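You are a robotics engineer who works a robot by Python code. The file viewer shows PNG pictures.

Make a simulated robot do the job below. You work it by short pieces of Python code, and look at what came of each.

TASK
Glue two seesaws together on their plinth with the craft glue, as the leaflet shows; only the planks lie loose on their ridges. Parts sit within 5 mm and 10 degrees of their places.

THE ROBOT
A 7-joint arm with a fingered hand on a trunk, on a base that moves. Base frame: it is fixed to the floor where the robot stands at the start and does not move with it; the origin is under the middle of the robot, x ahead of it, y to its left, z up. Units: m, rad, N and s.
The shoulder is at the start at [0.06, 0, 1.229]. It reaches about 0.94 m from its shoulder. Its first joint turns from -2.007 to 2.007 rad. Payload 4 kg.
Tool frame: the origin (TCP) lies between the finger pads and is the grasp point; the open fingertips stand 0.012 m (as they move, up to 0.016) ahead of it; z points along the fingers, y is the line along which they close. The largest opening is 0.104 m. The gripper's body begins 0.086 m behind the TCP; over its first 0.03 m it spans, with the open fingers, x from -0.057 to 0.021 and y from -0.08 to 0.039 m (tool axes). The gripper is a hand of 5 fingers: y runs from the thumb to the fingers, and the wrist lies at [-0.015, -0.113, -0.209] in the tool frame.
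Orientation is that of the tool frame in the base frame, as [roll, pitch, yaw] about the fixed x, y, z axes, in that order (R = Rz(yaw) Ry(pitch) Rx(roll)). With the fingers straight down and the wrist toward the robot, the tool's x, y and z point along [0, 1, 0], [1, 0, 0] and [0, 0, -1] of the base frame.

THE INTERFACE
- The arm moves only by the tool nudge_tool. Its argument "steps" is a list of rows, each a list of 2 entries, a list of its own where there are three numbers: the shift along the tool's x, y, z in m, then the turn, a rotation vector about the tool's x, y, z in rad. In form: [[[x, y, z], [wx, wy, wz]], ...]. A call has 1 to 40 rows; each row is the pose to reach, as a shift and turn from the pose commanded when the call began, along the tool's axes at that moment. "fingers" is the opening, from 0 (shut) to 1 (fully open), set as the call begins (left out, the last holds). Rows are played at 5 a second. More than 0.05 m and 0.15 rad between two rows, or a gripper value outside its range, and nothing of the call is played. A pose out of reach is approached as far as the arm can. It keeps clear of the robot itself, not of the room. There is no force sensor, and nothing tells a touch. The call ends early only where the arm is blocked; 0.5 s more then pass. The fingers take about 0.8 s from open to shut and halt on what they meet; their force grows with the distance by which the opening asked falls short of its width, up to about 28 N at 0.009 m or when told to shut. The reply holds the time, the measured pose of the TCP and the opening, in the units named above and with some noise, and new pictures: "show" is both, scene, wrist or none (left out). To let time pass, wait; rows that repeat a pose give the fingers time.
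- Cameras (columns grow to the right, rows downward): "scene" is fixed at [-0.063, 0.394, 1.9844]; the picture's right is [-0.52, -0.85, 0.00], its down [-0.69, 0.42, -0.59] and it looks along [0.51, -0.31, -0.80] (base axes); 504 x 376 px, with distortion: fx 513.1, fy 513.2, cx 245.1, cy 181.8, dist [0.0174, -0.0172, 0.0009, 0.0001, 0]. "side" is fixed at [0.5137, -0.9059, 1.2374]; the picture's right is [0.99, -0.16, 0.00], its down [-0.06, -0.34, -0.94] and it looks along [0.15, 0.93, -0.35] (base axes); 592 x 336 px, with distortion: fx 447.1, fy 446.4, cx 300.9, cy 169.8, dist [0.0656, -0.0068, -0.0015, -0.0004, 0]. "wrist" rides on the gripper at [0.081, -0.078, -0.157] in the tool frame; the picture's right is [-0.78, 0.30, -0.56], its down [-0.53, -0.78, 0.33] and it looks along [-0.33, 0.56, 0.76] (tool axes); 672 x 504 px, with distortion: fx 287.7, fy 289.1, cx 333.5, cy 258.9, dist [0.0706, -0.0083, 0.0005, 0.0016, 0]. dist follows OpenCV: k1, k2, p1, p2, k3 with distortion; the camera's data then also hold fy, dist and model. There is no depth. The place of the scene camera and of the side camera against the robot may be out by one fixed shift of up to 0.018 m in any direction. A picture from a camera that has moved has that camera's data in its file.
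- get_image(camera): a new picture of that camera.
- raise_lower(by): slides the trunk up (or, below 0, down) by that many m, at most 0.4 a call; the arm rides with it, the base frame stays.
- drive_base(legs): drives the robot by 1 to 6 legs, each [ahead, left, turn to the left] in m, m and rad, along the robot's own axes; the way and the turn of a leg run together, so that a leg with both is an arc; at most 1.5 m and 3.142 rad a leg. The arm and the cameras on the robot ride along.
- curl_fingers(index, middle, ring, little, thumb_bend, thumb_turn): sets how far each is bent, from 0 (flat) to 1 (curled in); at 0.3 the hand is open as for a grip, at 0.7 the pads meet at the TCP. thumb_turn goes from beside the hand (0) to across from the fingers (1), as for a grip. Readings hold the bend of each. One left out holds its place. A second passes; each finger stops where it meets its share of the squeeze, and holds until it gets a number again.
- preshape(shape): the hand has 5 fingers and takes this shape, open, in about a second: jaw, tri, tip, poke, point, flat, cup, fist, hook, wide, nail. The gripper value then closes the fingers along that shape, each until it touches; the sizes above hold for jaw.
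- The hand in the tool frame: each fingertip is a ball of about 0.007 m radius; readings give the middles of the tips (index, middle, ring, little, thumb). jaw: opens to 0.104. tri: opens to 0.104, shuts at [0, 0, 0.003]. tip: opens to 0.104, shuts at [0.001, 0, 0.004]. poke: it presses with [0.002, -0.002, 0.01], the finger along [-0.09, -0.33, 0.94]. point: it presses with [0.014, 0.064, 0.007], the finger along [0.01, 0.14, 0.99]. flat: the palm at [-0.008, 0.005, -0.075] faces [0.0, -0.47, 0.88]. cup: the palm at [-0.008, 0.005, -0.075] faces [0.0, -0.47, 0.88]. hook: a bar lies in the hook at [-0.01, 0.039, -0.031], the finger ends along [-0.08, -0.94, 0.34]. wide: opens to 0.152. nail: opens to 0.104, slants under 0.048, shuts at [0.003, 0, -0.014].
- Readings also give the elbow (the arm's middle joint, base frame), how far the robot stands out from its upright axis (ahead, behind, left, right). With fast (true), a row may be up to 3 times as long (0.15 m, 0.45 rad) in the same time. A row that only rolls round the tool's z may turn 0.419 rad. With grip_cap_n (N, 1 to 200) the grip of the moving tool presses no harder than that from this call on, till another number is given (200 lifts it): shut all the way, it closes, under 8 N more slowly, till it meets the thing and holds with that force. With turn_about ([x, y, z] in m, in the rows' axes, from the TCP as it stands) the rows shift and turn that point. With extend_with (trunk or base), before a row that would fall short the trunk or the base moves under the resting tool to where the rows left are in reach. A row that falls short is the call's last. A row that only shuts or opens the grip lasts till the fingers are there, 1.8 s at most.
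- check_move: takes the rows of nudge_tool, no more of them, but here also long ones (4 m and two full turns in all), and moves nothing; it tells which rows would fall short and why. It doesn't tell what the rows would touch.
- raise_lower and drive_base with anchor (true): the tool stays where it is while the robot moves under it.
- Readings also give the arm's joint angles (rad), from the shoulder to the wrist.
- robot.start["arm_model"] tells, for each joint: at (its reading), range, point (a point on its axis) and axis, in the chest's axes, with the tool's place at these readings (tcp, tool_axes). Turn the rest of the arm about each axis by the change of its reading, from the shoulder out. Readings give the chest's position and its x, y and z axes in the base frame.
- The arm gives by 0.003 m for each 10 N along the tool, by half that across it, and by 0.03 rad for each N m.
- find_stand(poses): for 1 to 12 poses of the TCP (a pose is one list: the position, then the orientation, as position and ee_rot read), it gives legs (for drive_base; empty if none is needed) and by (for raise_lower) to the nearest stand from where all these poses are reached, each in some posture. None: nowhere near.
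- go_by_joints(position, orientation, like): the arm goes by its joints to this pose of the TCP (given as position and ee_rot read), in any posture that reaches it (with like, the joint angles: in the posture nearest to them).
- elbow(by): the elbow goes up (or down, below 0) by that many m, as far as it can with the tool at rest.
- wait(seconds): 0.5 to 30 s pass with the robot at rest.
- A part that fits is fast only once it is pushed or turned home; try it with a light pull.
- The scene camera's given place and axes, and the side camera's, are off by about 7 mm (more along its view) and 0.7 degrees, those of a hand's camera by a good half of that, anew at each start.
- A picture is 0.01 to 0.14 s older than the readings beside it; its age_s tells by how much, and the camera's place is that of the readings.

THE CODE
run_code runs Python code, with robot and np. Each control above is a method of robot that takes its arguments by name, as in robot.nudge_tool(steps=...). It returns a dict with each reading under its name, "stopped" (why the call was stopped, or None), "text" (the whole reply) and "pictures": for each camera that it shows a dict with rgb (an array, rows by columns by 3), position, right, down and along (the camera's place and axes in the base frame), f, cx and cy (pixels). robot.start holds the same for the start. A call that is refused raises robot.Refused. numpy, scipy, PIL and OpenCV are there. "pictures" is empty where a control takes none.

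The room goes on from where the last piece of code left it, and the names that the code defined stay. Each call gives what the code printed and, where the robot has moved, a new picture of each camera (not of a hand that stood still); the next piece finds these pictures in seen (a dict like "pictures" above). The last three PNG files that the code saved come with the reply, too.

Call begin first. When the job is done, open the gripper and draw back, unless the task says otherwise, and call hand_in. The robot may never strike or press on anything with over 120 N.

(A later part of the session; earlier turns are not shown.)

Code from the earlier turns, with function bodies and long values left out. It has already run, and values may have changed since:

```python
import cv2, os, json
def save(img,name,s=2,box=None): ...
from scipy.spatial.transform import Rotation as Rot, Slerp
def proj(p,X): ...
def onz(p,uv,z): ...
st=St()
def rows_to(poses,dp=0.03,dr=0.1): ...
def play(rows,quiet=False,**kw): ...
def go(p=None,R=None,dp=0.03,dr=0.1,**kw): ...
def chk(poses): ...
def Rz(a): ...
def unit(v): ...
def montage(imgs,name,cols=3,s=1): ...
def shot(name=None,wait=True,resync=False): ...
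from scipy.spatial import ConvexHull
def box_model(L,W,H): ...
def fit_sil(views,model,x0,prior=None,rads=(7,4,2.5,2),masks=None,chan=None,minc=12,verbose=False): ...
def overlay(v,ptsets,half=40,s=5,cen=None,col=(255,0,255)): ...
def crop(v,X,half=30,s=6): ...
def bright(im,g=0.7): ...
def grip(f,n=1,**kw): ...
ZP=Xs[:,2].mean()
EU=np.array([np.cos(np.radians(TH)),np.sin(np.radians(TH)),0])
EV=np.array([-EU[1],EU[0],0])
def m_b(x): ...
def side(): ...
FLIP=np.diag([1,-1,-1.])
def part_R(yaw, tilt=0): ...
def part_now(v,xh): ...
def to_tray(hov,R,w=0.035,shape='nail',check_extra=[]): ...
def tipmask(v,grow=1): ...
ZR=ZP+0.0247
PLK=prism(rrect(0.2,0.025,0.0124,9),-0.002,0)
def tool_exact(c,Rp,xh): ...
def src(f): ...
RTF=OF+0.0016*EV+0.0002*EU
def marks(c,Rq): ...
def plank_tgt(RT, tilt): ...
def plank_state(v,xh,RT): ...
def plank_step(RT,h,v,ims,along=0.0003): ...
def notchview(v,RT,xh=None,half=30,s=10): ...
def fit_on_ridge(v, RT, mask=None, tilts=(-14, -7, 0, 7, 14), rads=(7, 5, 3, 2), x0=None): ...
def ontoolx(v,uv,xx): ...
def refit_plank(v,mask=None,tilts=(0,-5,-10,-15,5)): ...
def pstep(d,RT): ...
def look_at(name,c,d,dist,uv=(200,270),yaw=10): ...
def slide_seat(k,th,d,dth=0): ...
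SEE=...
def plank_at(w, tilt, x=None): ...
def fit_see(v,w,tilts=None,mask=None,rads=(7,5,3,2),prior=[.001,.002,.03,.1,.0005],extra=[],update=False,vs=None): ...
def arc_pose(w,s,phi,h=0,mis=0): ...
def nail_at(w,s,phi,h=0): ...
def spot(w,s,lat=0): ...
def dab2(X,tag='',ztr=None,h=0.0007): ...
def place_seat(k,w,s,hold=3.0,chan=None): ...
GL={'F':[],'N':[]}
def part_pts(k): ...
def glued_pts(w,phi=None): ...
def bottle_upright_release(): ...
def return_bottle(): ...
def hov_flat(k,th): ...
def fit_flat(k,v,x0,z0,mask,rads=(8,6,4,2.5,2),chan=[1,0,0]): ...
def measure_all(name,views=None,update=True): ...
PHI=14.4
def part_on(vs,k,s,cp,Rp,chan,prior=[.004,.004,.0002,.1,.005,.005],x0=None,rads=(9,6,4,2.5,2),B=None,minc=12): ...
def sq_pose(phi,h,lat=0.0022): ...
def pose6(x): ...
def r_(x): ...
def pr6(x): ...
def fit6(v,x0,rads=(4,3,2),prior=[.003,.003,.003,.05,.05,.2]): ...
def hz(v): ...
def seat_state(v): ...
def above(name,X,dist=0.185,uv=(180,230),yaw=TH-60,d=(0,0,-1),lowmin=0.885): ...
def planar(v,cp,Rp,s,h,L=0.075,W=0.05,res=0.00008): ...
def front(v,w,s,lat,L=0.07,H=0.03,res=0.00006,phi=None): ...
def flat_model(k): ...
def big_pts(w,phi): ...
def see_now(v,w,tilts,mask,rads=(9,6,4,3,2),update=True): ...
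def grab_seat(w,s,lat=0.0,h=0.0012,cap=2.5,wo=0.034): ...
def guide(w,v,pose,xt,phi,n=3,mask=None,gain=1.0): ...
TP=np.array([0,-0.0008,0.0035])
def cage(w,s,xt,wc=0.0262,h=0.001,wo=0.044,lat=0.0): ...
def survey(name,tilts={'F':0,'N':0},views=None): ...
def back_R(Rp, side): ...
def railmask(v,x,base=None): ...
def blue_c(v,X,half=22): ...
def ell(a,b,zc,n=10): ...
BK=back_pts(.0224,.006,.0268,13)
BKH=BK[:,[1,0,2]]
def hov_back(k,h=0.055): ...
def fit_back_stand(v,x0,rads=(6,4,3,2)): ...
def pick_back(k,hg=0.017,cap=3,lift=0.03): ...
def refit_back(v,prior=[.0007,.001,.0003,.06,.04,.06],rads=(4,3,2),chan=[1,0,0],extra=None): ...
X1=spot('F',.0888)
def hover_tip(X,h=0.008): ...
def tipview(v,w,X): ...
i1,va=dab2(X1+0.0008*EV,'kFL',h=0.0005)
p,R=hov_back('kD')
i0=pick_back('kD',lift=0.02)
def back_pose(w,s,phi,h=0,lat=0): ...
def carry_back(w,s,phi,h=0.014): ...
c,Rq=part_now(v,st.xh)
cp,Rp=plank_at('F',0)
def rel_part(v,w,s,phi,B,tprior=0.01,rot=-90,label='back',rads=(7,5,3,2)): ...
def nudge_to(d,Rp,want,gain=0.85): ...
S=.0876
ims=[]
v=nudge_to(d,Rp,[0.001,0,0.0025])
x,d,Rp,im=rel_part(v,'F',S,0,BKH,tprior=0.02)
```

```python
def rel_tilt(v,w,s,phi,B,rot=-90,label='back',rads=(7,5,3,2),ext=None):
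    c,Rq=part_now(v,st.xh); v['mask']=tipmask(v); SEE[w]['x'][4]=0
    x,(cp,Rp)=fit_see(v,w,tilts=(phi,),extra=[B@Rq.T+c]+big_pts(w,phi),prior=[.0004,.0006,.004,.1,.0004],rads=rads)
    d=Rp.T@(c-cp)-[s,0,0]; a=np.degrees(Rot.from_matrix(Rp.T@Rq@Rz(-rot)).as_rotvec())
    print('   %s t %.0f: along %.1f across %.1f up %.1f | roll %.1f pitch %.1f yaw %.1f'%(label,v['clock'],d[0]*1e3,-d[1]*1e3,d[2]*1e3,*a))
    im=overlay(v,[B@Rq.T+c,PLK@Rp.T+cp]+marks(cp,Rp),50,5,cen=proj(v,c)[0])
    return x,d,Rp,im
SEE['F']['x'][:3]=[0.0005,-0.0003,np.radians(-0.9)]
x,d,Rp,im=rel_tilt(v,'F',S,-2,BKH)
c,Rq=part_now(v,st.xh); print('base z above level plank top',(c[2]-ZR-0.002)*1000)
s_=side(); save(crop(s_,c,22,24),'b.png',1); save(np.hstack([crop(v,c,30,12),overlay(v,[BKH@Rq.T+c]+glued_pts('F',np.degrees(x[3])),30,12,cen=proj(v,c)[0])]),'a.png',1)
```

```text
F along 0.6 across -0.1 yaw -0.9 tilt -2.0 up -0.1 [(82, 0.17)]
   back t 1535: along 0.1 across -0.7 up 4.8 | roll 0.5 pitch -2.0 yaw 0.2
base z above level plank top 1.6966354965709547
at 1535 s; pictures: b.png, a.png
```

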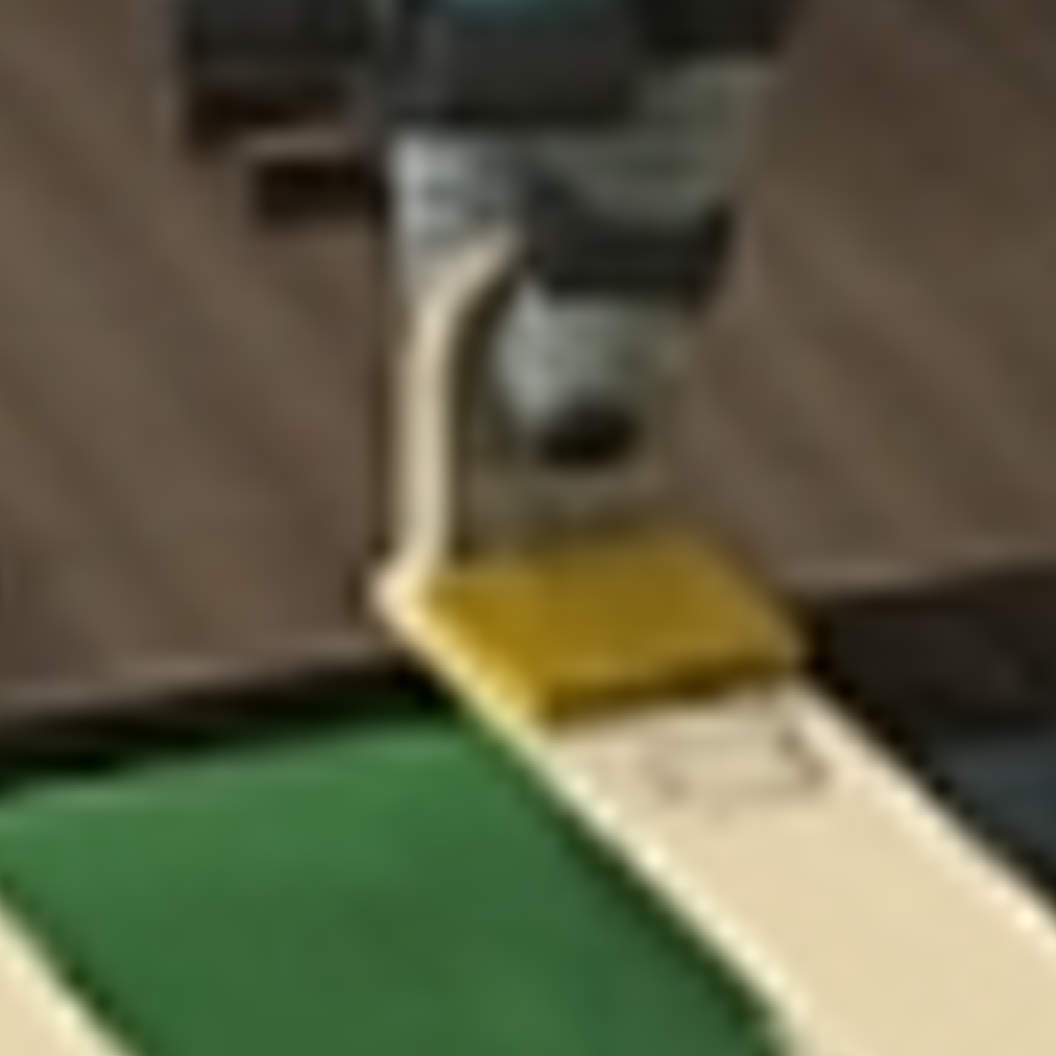

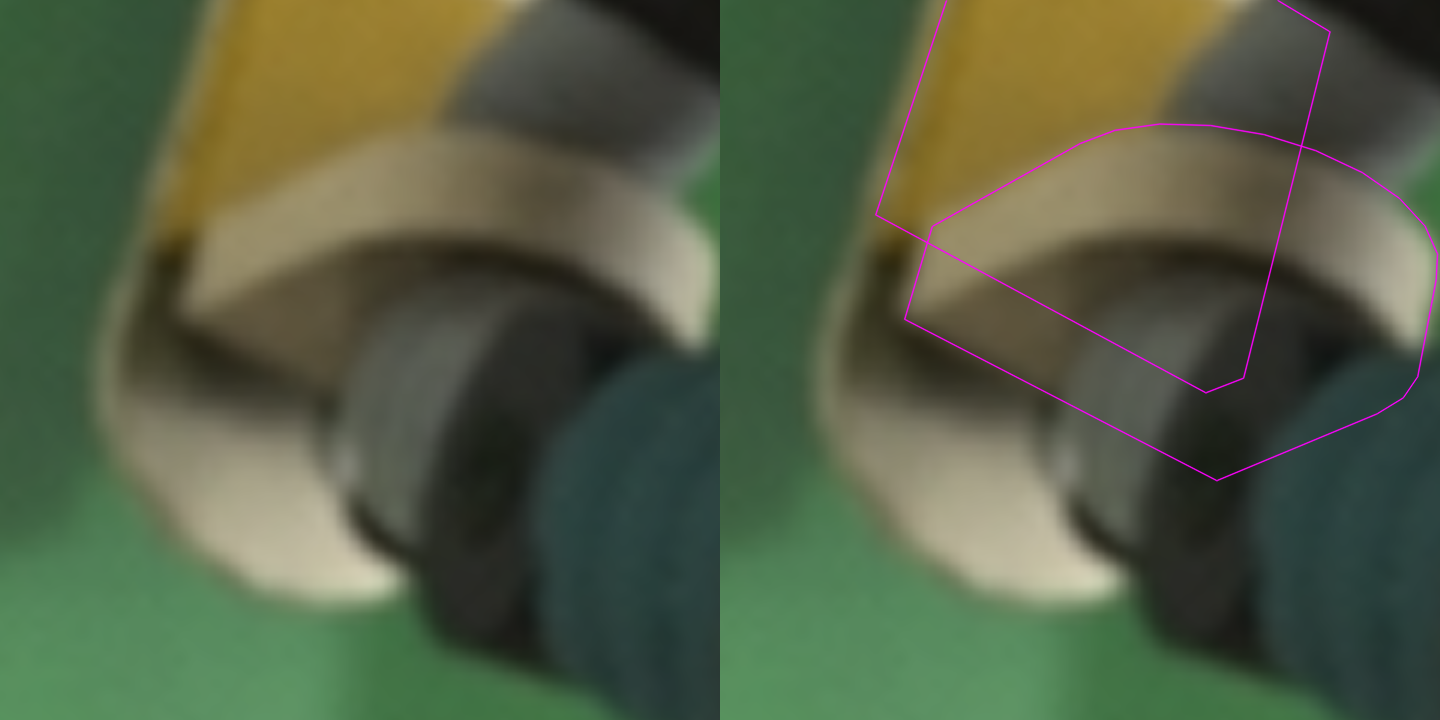

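```python
cp,Rp=plank_at('F',0)
go(st.p+Rp@np.array([0.002,0.0003,0.0035]),quiet=True); v=shot(wait=False); x,d,Rp,im=rel_part(v,'F',S,0,BKH); ims=[im]
go(st.p+Rp@np.array([np.clip(0.0024-d[0],-0.001,0.002)*0.8,-0.7*d[1],0.001-d[2]]),dp=0.003,quiet=True); v=shot(wait=False); x,d,Rp,im=rel_tilt(v,'F',S,0,BKH); ims.append(im)
c,Rq=part_now(v,st.xh); print('base z above level plank top',(c[2]-ZR-0.002)*1000)
montage(ims,'a.png',cols=2); save(np.hstack([crop(v,c,30,12),overlay(v,[BKH@Rq.T+c]+glued_pts('F',np.degrees(x[3])),30,12,cen=proj(v,c)[0])]),'b.png',1)
```

```text
F along 0.5 across -0.1 yaw -1.3 tilt -1.3 up 0.0 [(90, 0.14)]
   back t 1536: along 1.8 across -1.2 up 7.1 | roll 0.5 pitch -1.3 yaw 0.7
F along 0.5 across -0.5 yaw -1.3 tilt -1.5 up 0.0 [(88, 0.14)]
   back t 1537: along 2.2 across -0.8 up 2.0 | roll 0.5 pitch -1.4 yaw 0.7
base z above level plank top -0.2093895219724678
at 1537 s; pictures: scene, wrist, side, a.png, b.png
```

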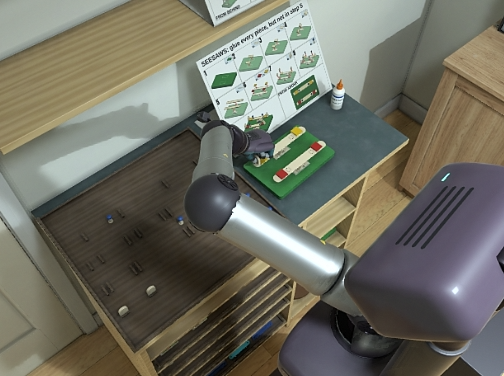

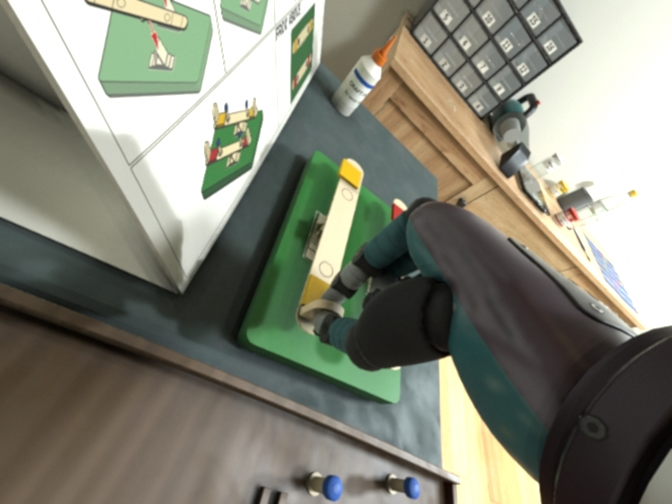

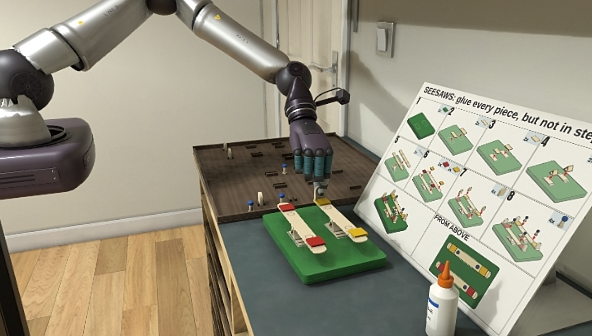

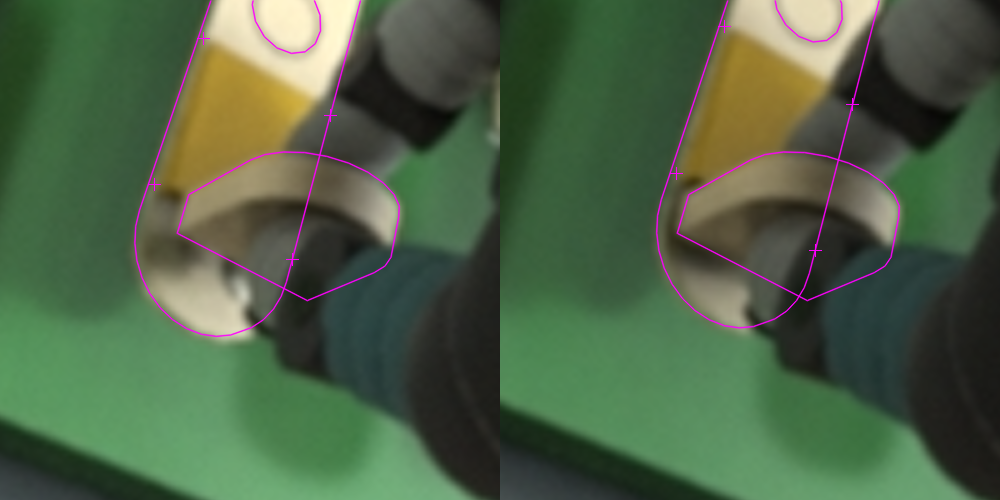

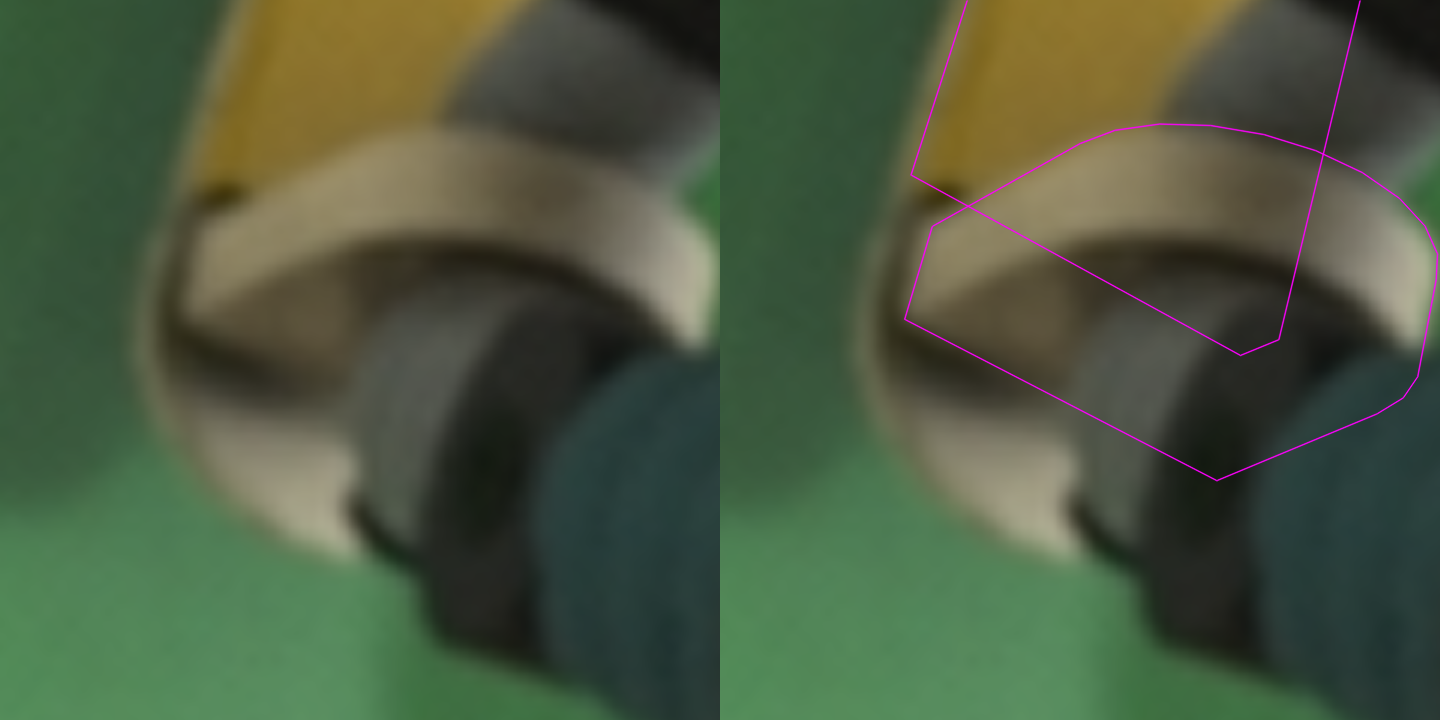

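```python
def swing(w,s,phi0,phi1,n=None,dh=0.0,dloc=np.zeros(3)):
    # move the hand rigidly with the plank from tilt phi0 to phi1
    c0,R0=plank_at(w,phi0); p0,Rh=st.p.copy(),st.R.copy(); poses=[]
    n=n or max(1,int(np.ceil(abs(phi1-phi0)/2.5)))
    for f in np.linspace(0,1,n+1)[1:]:
        c1,R1=plank_at(w,phi0+(phi1-phi0)*f); D=R1@R0.T; poses.append((c1+D@(p0-c0)+R1@(np.array(dloc)+[0,0,dh])*f,D@Rh))
    return play(poses,quiet=True)
swing('F',S,0,-2.2,dloc=[-0.0007,-0.0003,0]); t0=st.last['clock']; v=shot(wait=False); x,d,Rp,im=rel_tilt(v,'F',S,-2.5,BKH); ims=[im]
robot.wait(seconds=6); v=shot(wait=False); x,d,Rp,im=rel_tilt(v,'F',S,-2.5,BKH); ims.append(im); v_a=v
swing('F',S,-2.2,2.5); v=shot(wait=False); x,d,Rp,im=rel_tilt(v,'F',S,1,BKH); ims.append(im)
montage(ims,'a.png',cols=3); c,Rq=part_now(v,st.xh); save(np.hstack([crop(v_a,part_now(v_a,st.xh)[0],30,12),crop(v,c,30,12)]),'b.png',1)
```

```text
F along -0.1 across -0.6 yaw -1.0 tilt -3.1 up 0.1 [(71, 0.1)]
   back t 1538: along 2.3 across 1.8 up 1.0 | roll 0.3 pitch -0.7 yaw 0.3
F along -0.0 across -0.5 yaw -1.0 tilt -3.0 up 0.1 [(72, 0.11)]
   back t 1538: along 2.3 across 1.8 up 1.0 | roll 0.3 pitch -0.7 yaw 0.3
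F along 0.2 across -1.3 yaw -1.1 tilt 2.3 up 0.1 [(65, 0.12)]
   back t 1545: along 2.5 across 1.7 up -0.5 | roll 0.4 pitch -0.1 yaw 0.3
at 1545 s; pictures: scene, wrist, side, a.png, b.png
```

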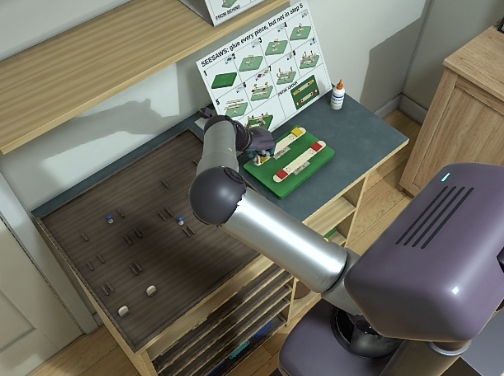

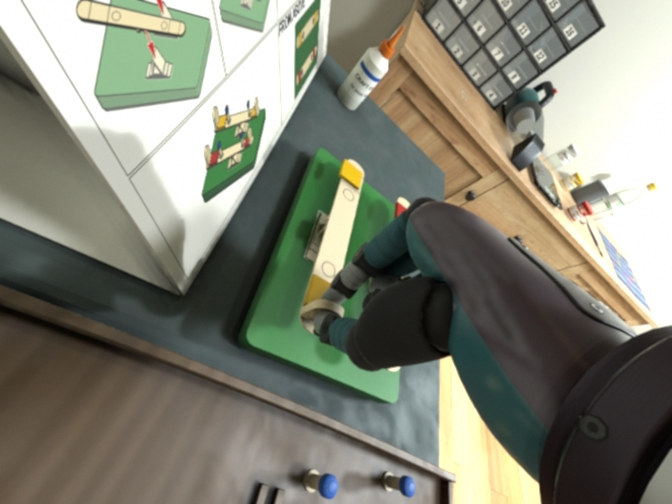

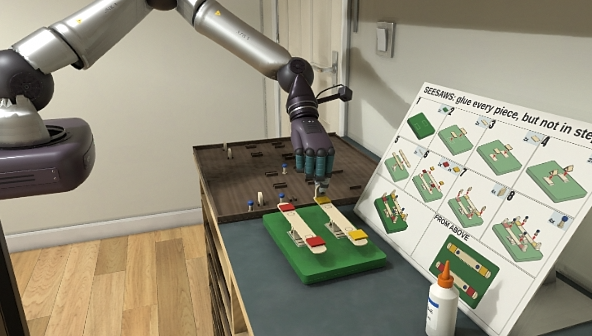

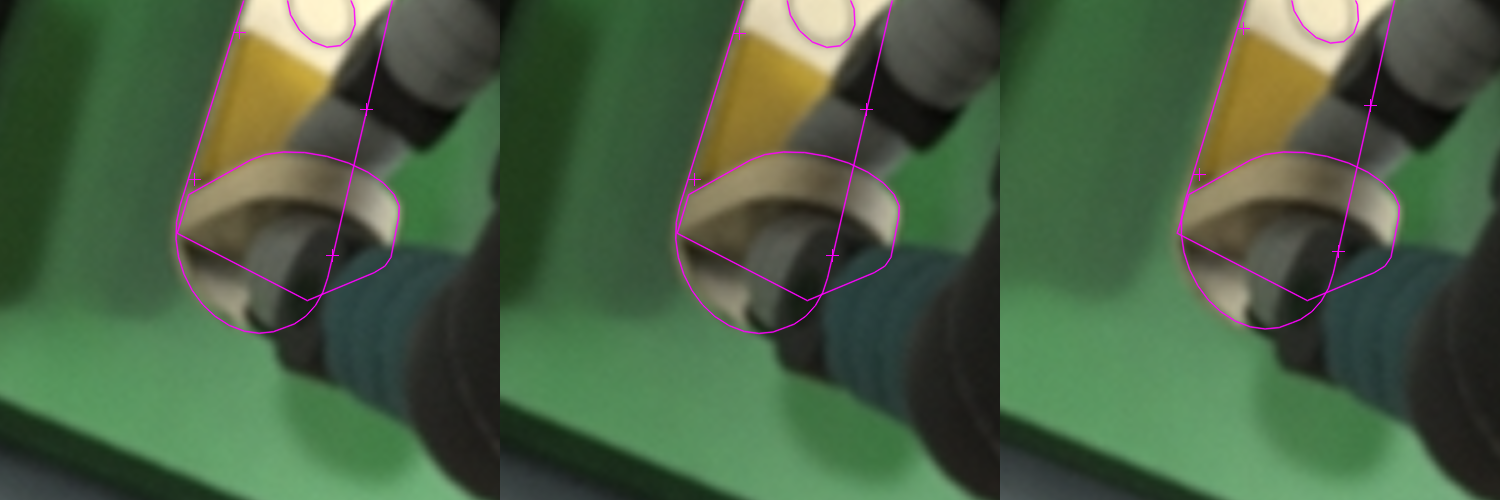

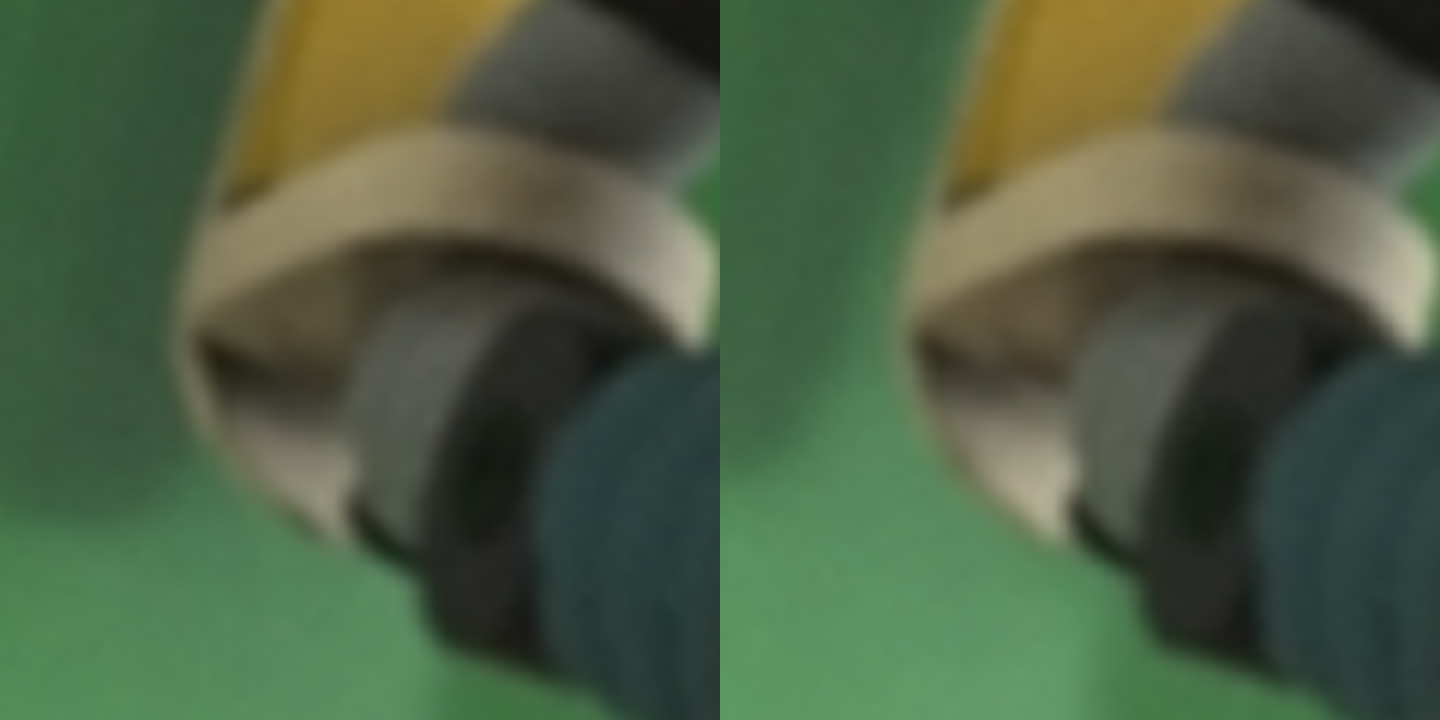

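```python
def finish_part(k,w,s,phi_now,B,rot=-90,wo=0.02,hold=3,press=0.0008,lift=0.045):
    phi1=-np.sign(s)*PHI
    swing(w,s,phi_now,phi1*0.9); v=shot(wait=False); c,Rq=part_now(v,st.xh)
    X,Rp=arc_pose(w,s,phi1); hgt=(c-X)@Rp[:,2]; print('height over rest',round(hgt*1000,1))
    swing(w,s,phi1*0.9,phi1,dh=-(hgt-abs(s)*np.radians(0.1*PHI))*0.8-press); r=robot.wait(seconds=hold); st.last=r; v=shot(wait=False)
    print('press t',v['clock'],'err',round((v['p']-st.p)@Rp[:,2]*1000,1)); x,d,Rp_,im=rel_part(v,w,s,phi1,B,rot=rot); ims=[im]
    grip(wo/0.104); v=shot(wait=False); ims.append(crop(v,c,50,5))
    go(st.p+0.02*Rp[:,2],dp=0.006,quiet=True); go(st.p+[0,0,lift-0.02],dp=0.012,quiet=True); v=shot(wait=False)
    GL[w].append((k,s)); SEE[w]['x'][3]=np.radians(phi1)
    return ims+[crop(v,X,50,5)],v
ims,v=finish_part('kD','F',S+0.0015,2.5,BKH); montage(ims,'a.png',cols=3)
```

```text
height over rest 1.3
press t 1550.9 err -0.9
F along 0.6 across -1.6 yaw -1.1 tilt -14.4 up -0.1 [(69, 0.16)]
   back t 1551: along 0.2 across 1.2 up -1.8 | roll 0.4 pitch -0.0 yaw 0.3
at 1555 s; pictures: scene, wrist, side, a.png
```

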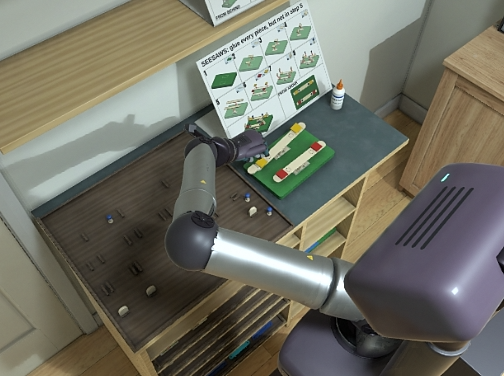

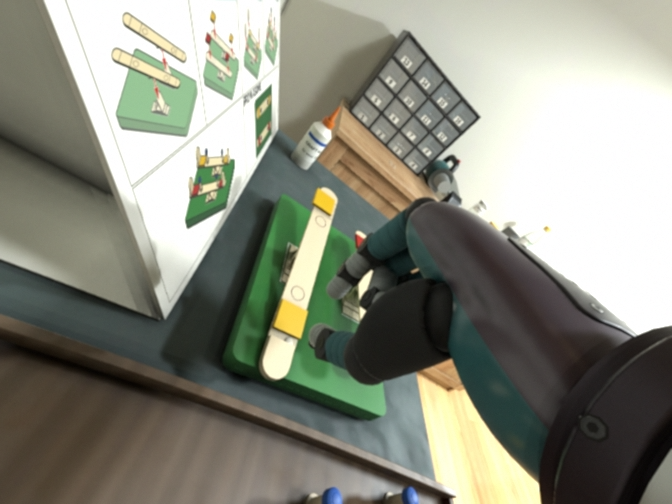

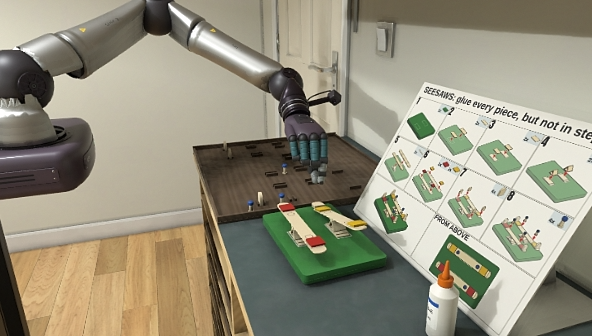

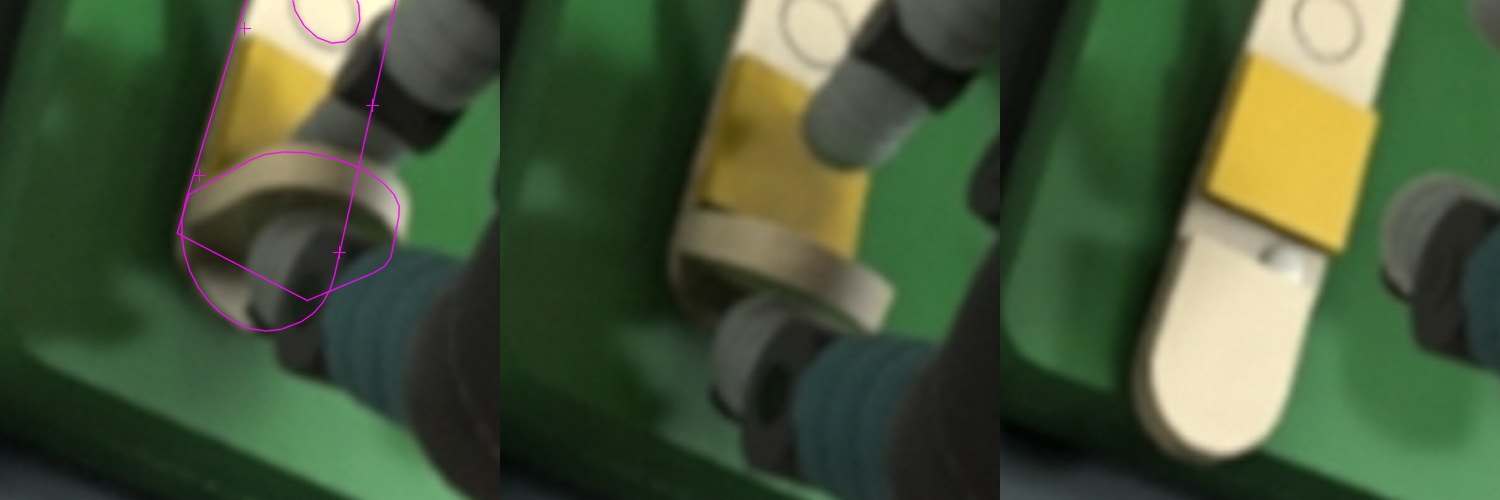

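```python
GL['F'].pop(); v['mask']=tipmask(v)
x,(cp,Rp)=fit_see(v,'F',tilts=(-14.4,),extra=big_pts('F',-14.4)+[(box_model(.03,.026,.007)+[.104,0,0])@plank_at('F',-14.4)[1].T+plank_at('F',-14.4)[0]],prior=[.001,.002,.02,.003,.0004],update=True)
# lying back: local x = height direction, z = thickness
BL=np.c_[BK[:,2],BK[:,1],BK[:,0]+0.003]
def lying(y): 
    Rq=Rp@Rz(np.degrees(y[2]))@Rot.from_euler('y',-y[3]).as_matrix(); return cp+Rp@np.array([y[0],-y[1],y[4]]),Rq
m=tipmask(v); uv=proj(v,(box_model(.010,.03,.004)+[.088,0,0])@Rp.T+cp); cv2.fillPoly(m,[np.round(uv[ConvexHull(uv).vertices]).astype(np.int32)],1)
y,rms=fit_sil([v],lambda y:BL@lying(y)[1].T+lying(y)[0],[.091,0.001,0,0.1,0.0005],prior=[.003,.003,.1,.1,.001],masks=m,chan=[1,0,0],rads=(7,5,3,2)); print(np.round(y[[0,1,4]]*1000,1),np.degrees(y[2:4]),rms)
cb,Rb=lying(y); print('mid',cb+Rb@[.010,0,.003],(cb+Rb@[.010,0,.003])[2]-ZP,'tip z',(cb+Rb@[.027,0,0])[2]-ZP)
save(np.hstack([crop(v,cb,45,7),overlay(v,[BL@Rb.T+cb,PLK@Rp.T+cp],45,7,cen=proj(v,cb)[0])]),'a.png',1)
```

```text
F along 1.5 across -1.2 yaw -0.9 tilt -14.4 up -0.1 [(76, 0.05)]
[ 90.5  -5.  -14.3] [-3.7881 17.8627] [(49, 0.24)]
mid [ 0.6843 -0.103   0.8363] -0.006232571188416136 tip z -0.008182769841825976
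at 1555 s; pictures: a.png
```

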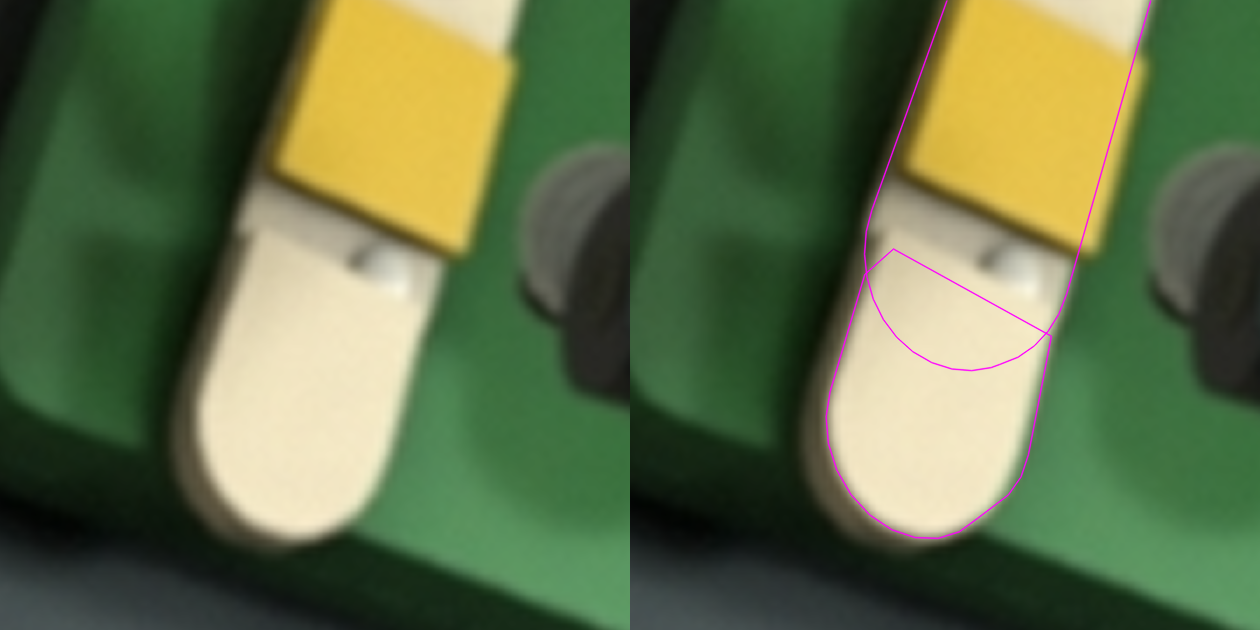

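```python
cen=np.round(proj(v,cb)[0]); f_=lambda q: np.array(q)/7+cen-45
c1=np.ravel(onz(v,f_((252,230)),ZP+0.0102)); c2=np.ravel(onz(v,f_((425,305)),ZP+0.0102)); tp_=np.ravel(onz(v,f_((285,540)),ZP+0.0062))
bm=(c1+c2)/2; A0=np.r_[RTF[:2],ZP]
for q in (c1,c2,tp_): print(np.round([(q-A0)@EV*1e3,(q-A0)@EU*1e3],1))
ax=unit(tp_-bm); hd=np.degrees(np.arctan2(ax[1],ax[0]))-90; print(hd,np.linalg.norm(tp_-bm),np.linalg.norm(c1-c2))
pin=bm+0.0095*ax; pin[2]=ZP+0.0076; R=part_R(hd,-8)@FLIP; pg=pin-R@TP
path=[(np.r_[pg[:2],0.895],R),(pg+[0,0,0.014],R)]; c_=chk(path+[(pg,R)]); assert c_.startswith('every'),c_
rows=rows_to(path[:1],0.04,0.145); sp,sR=st.p,st.R; st.p,st.R=path[0]; rows+=rows_to(path[1:],0.015); st.p,st.R=sp,sR
play(rows,fingers=0.036/0.104,quiet=True); assert st.ok; v=shot(wait=False); err=v['p']-st.p; ims=[crop(v,pin,50,5)]
go(pg-0.6*err,R,dp=0.007,quiet=True); v=shot(wait=False); print((v['p']-pg)*1000); ims.append(crop(v,pin,50,5))
r=grip(0.012/0.104,grip_cap_n=3); print(r['gripper_width'],r['clock'])
go(st.p+[0,0,0.008]+0.003*EV,dp=0.004,quiet=True); v=shot(wait=False); print(st.last['gripper_width'],v['clock']); ims.append(crop(v,v['p'],50,5))
montage(ims,'a.png',cols=3)
```

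```text
[93.1 15. ]
[93.  -7.1]
[120.9   2.7]
14.55383795197453 0.02812867972879582 0.02213162110420662
[1.2144 0.3372 1.3226]
0.0243 1561.1
0.0174 1562.4
at 1563 s; pictures: scene, wrist, side, a.png
```

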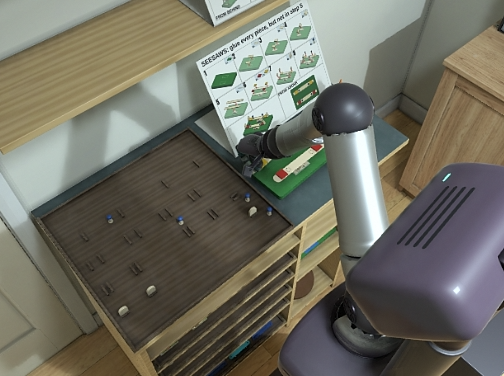

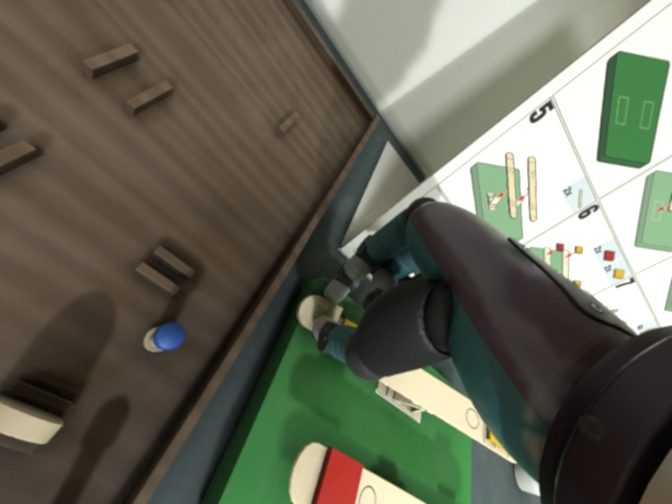

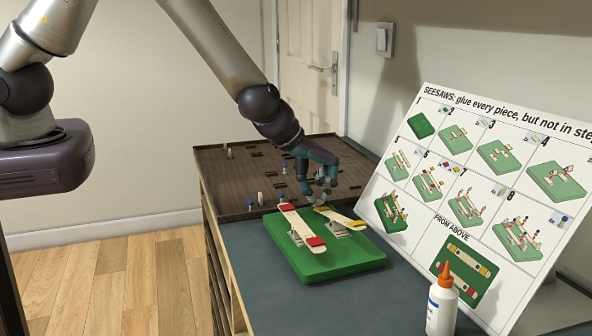

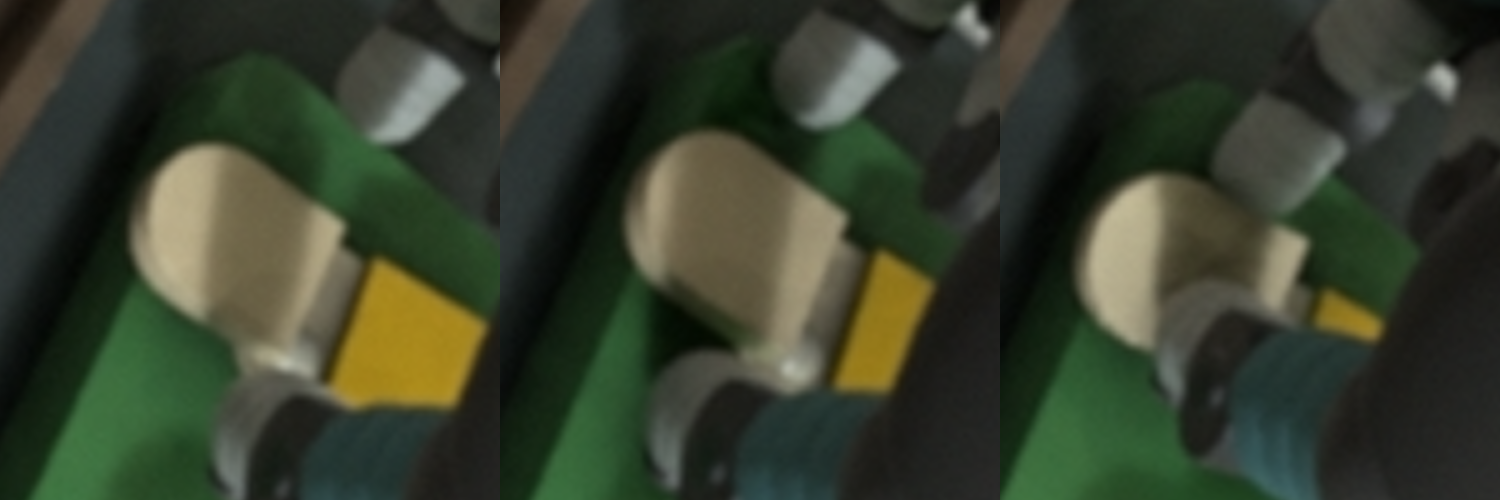

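```python
import inspect
import types
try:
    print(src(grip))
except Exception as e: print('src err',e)
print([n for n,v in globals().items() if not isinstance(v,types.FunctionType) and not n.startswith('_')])
v=shot(); 
print(v.keys())
save(bright(v['rgb']) if 'rgb' in v else None,'a') if False else None
```

```text
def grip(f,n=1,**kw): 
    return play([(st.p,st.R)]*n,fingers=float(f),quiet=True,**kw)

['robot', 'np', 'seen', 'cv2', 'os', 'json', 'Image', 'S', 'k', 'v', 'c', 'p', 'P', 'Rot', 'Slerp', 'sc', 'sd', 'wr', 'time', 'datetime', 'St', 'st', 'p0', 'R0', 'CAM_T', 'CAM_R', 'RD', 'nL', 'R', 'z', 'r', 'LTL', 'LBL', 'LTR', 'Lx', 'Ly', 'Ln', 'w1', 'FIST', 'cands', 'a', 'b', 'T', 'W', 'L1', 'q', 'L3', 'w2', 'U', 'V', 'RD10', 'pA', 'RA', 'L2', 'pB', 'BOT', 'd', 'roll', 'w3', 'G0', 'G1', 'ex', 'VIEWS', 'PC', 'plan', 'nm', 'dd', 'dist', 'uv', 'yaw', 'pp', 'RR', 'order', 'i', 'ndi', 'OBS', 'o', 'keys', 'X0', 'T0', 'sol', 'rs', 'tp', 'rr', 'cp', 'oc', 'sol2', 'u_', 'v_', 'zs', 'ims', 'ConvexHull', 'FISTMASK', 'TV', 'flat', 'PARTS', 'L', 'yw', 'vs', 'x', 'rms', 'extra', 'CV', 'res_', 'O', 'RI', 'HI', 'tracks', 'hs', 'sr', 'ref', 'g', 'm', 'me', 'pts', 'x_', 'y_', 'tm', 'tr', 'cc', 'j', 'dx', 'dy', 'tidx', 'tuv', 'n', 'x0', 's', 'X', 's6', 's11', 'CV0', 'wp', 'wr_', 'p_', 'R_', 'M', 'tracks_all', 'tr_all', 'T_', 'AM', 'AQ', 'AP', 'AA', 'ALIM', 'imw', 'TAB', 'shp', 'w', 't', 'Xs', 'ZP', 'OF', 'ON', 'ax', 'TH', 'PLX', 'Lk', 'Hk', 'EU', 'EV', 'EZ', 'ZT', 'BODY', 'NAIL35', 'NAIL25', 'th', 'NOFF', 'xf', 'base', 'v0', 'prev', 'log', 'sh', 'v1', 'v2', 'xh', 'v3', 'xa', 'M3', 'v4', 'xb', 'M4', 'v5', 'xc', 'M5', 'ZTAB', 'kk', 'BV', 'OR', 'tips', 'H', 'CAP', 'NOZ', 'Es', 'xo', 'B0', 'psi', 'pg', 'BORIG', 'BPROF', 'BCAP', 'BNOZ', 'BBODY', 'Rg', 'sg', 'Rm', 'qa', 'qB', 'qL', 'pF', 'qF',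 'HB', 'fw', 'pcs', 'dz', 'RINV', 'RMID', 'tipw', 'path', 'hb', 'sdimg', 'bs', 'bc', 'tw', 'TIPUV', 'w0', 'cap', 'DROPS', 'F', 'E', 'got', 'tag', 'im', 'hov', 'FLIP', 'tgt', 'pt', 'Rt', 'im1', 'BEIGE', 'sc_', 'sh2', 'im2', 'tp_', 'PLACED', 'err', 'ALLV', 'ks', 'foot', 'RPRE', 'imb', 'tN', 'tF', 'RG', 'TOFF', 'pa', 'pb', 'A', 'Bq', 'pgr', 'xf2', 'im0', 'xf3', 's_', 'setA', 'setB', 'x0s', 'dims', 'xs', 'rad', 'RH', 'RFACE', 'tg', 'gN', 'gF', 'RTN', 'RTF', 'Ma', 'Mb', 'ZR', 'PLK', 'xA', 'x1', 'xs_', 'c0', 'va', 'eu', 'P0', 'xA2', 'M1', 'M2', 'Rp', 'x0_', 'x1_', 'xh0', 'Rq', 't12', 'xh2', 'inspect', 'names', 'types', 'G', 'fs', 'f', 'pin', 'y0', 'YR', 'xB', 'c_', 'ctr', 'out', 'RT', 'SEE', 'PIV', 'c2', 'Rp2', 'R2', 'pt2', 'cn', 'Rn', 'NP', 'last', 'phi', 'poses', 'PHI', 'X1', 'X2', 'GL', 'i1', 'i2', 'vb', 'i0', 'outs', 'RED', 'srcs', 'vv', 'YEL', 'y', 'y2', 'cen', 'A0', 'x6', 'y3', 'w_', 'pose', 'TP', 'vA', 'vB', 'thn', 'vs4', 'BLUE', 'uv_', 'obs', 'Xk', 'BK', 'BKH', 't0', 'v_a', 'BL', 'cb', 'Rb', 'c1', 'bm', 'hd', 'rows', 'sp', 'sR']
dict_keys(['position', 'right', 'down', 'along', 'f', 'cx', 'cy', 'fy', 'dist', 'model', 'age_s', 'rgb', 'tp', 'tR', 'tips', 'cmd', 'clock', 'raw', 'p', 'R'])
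at 1564 s; pictures: scene, wrist, side
```

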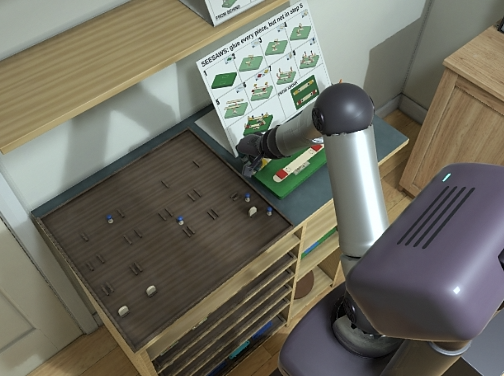

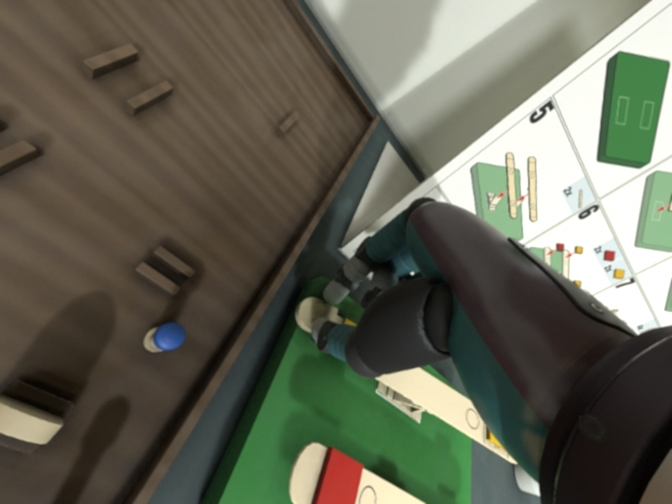

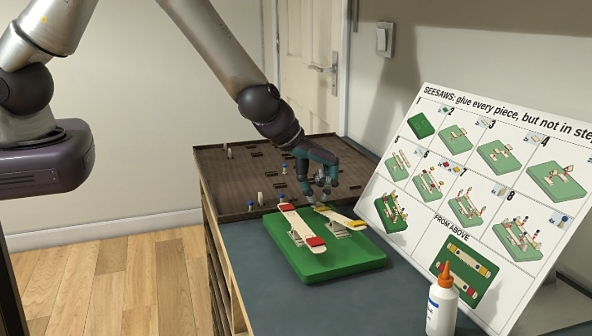

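```python
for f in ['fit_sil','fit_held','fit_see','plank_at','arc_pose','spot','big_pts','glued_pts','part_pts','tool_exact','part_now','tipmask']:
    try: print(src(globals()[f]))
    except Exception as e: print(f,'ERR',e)
montage([crop(v,v['p'],50,7),crop(seen['side'],v['p'],25,14)],'a.png',cols=2)
```

```text
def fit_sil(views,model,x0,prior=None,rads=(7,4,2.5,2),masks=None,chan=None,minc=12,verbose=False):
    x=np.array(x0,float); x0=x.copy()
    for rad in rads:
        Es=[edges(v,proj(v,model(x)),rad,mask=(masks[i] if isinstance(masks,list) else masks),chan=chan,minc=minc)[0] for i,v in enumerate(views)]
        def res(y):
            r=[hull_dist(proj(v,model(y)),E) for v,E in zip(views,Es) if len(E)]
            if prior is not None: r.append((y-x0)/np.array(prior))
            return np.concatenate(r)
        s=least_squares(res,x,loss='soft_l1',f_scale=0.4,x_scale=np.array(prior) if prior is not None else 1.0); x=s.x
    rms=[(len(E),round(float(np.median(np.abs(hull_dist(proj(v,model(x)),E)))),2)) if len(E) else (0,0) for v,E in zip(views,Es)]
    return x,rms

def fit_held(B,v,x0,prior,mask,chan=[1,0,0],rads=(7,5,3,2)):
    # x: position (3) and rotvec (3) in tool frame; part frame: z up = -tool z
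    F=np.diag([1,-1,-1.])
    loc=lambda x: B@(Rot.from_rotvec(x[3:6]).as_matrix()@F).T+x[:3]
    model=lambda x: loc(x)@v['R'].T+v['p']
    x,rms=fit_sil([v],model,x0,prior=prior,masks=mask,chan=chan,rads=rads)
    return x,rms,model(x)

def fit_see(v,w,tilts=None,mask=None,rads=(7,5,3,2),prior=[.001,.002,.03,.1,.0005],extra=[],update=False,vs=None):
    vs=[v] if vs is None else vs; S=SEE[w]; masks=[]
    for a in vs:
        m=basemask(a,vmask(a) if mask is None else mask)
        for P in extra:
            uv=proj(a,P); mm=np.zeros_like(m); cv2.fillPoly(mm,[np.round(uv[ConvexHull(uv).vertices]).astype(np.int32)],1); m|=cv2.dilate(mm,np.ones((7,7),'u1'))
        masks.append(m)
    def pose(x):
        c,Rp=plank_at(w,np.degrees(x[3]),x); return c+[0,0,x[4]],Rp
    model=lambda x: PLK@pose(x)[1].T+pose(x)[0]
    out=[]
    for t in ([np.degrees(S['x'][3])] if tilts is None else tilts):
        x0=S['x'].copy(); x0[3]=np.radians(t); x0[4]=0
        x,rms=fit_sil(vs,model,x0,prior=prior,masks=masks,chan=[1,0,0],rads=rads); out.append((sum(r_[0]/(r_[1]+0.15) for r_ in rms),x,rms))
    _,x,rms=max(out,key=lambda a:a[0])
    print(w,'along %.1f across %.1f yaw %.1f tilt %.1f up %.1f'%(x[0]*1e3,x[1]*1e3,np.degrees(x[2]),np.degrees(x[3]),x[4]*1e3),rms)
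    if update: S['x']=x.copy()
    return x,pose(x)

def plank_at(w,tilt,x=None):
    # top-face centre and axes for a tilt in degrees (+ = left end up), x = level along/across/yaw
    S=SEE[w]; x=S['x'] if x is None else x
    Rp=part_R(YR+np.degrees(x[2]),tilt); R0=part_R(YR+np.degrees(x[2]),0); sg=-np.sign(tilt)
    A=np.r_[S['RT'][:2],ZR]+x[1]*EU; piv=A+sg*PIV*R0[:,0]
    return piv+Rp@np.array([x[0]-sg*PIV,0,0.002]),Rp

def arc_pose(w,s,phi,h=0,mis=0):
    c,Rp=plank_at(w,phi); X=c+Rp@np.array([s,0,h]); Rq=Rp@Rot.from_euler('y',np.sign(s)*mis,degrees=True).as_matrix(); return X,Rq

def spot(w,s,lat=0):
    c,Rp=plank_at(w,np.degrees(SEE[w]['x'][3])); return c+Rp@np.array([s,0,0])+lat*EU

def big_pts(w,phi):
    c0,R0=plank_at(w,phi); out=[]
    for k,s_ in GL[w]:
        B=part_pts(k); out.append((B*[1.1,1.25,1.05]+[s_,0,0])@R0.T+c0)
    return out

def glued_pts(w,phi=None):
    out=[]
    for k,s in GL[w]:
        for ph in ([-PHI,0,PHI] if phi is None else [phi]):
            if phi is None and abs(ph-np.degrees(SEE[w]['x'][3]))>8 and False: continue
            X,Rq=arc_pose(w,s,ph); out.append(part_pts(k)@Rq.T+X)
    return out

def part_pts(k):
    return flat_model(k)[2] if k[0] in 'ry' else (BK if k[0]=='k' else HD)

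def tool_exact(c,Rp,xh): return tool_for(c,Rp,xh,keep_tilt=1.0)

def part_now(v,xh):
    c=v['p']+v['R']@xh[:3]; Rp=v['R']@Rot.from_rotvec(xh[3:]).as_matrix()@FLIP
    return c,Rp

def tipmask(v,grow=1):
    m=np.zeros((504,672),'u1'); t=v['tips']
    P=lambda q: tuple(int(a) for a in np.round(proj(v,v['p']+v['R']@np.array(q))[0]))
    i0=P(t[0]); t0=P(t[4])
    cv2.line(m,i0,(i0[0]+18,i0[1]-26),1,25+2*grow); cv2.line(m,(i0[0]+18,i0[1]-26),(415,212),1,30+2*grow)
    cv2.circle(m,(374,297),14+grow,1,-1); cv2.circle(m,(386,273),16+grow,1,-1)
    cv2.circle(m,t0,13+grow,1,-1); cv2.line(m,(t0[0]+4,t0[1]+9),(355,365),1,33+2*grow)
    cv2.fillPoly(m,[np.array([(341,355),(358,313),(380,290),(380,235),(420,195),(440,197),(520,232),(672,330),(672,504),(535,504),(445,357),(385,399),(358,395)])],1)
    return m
at 1564 s; pictures: a.png
```

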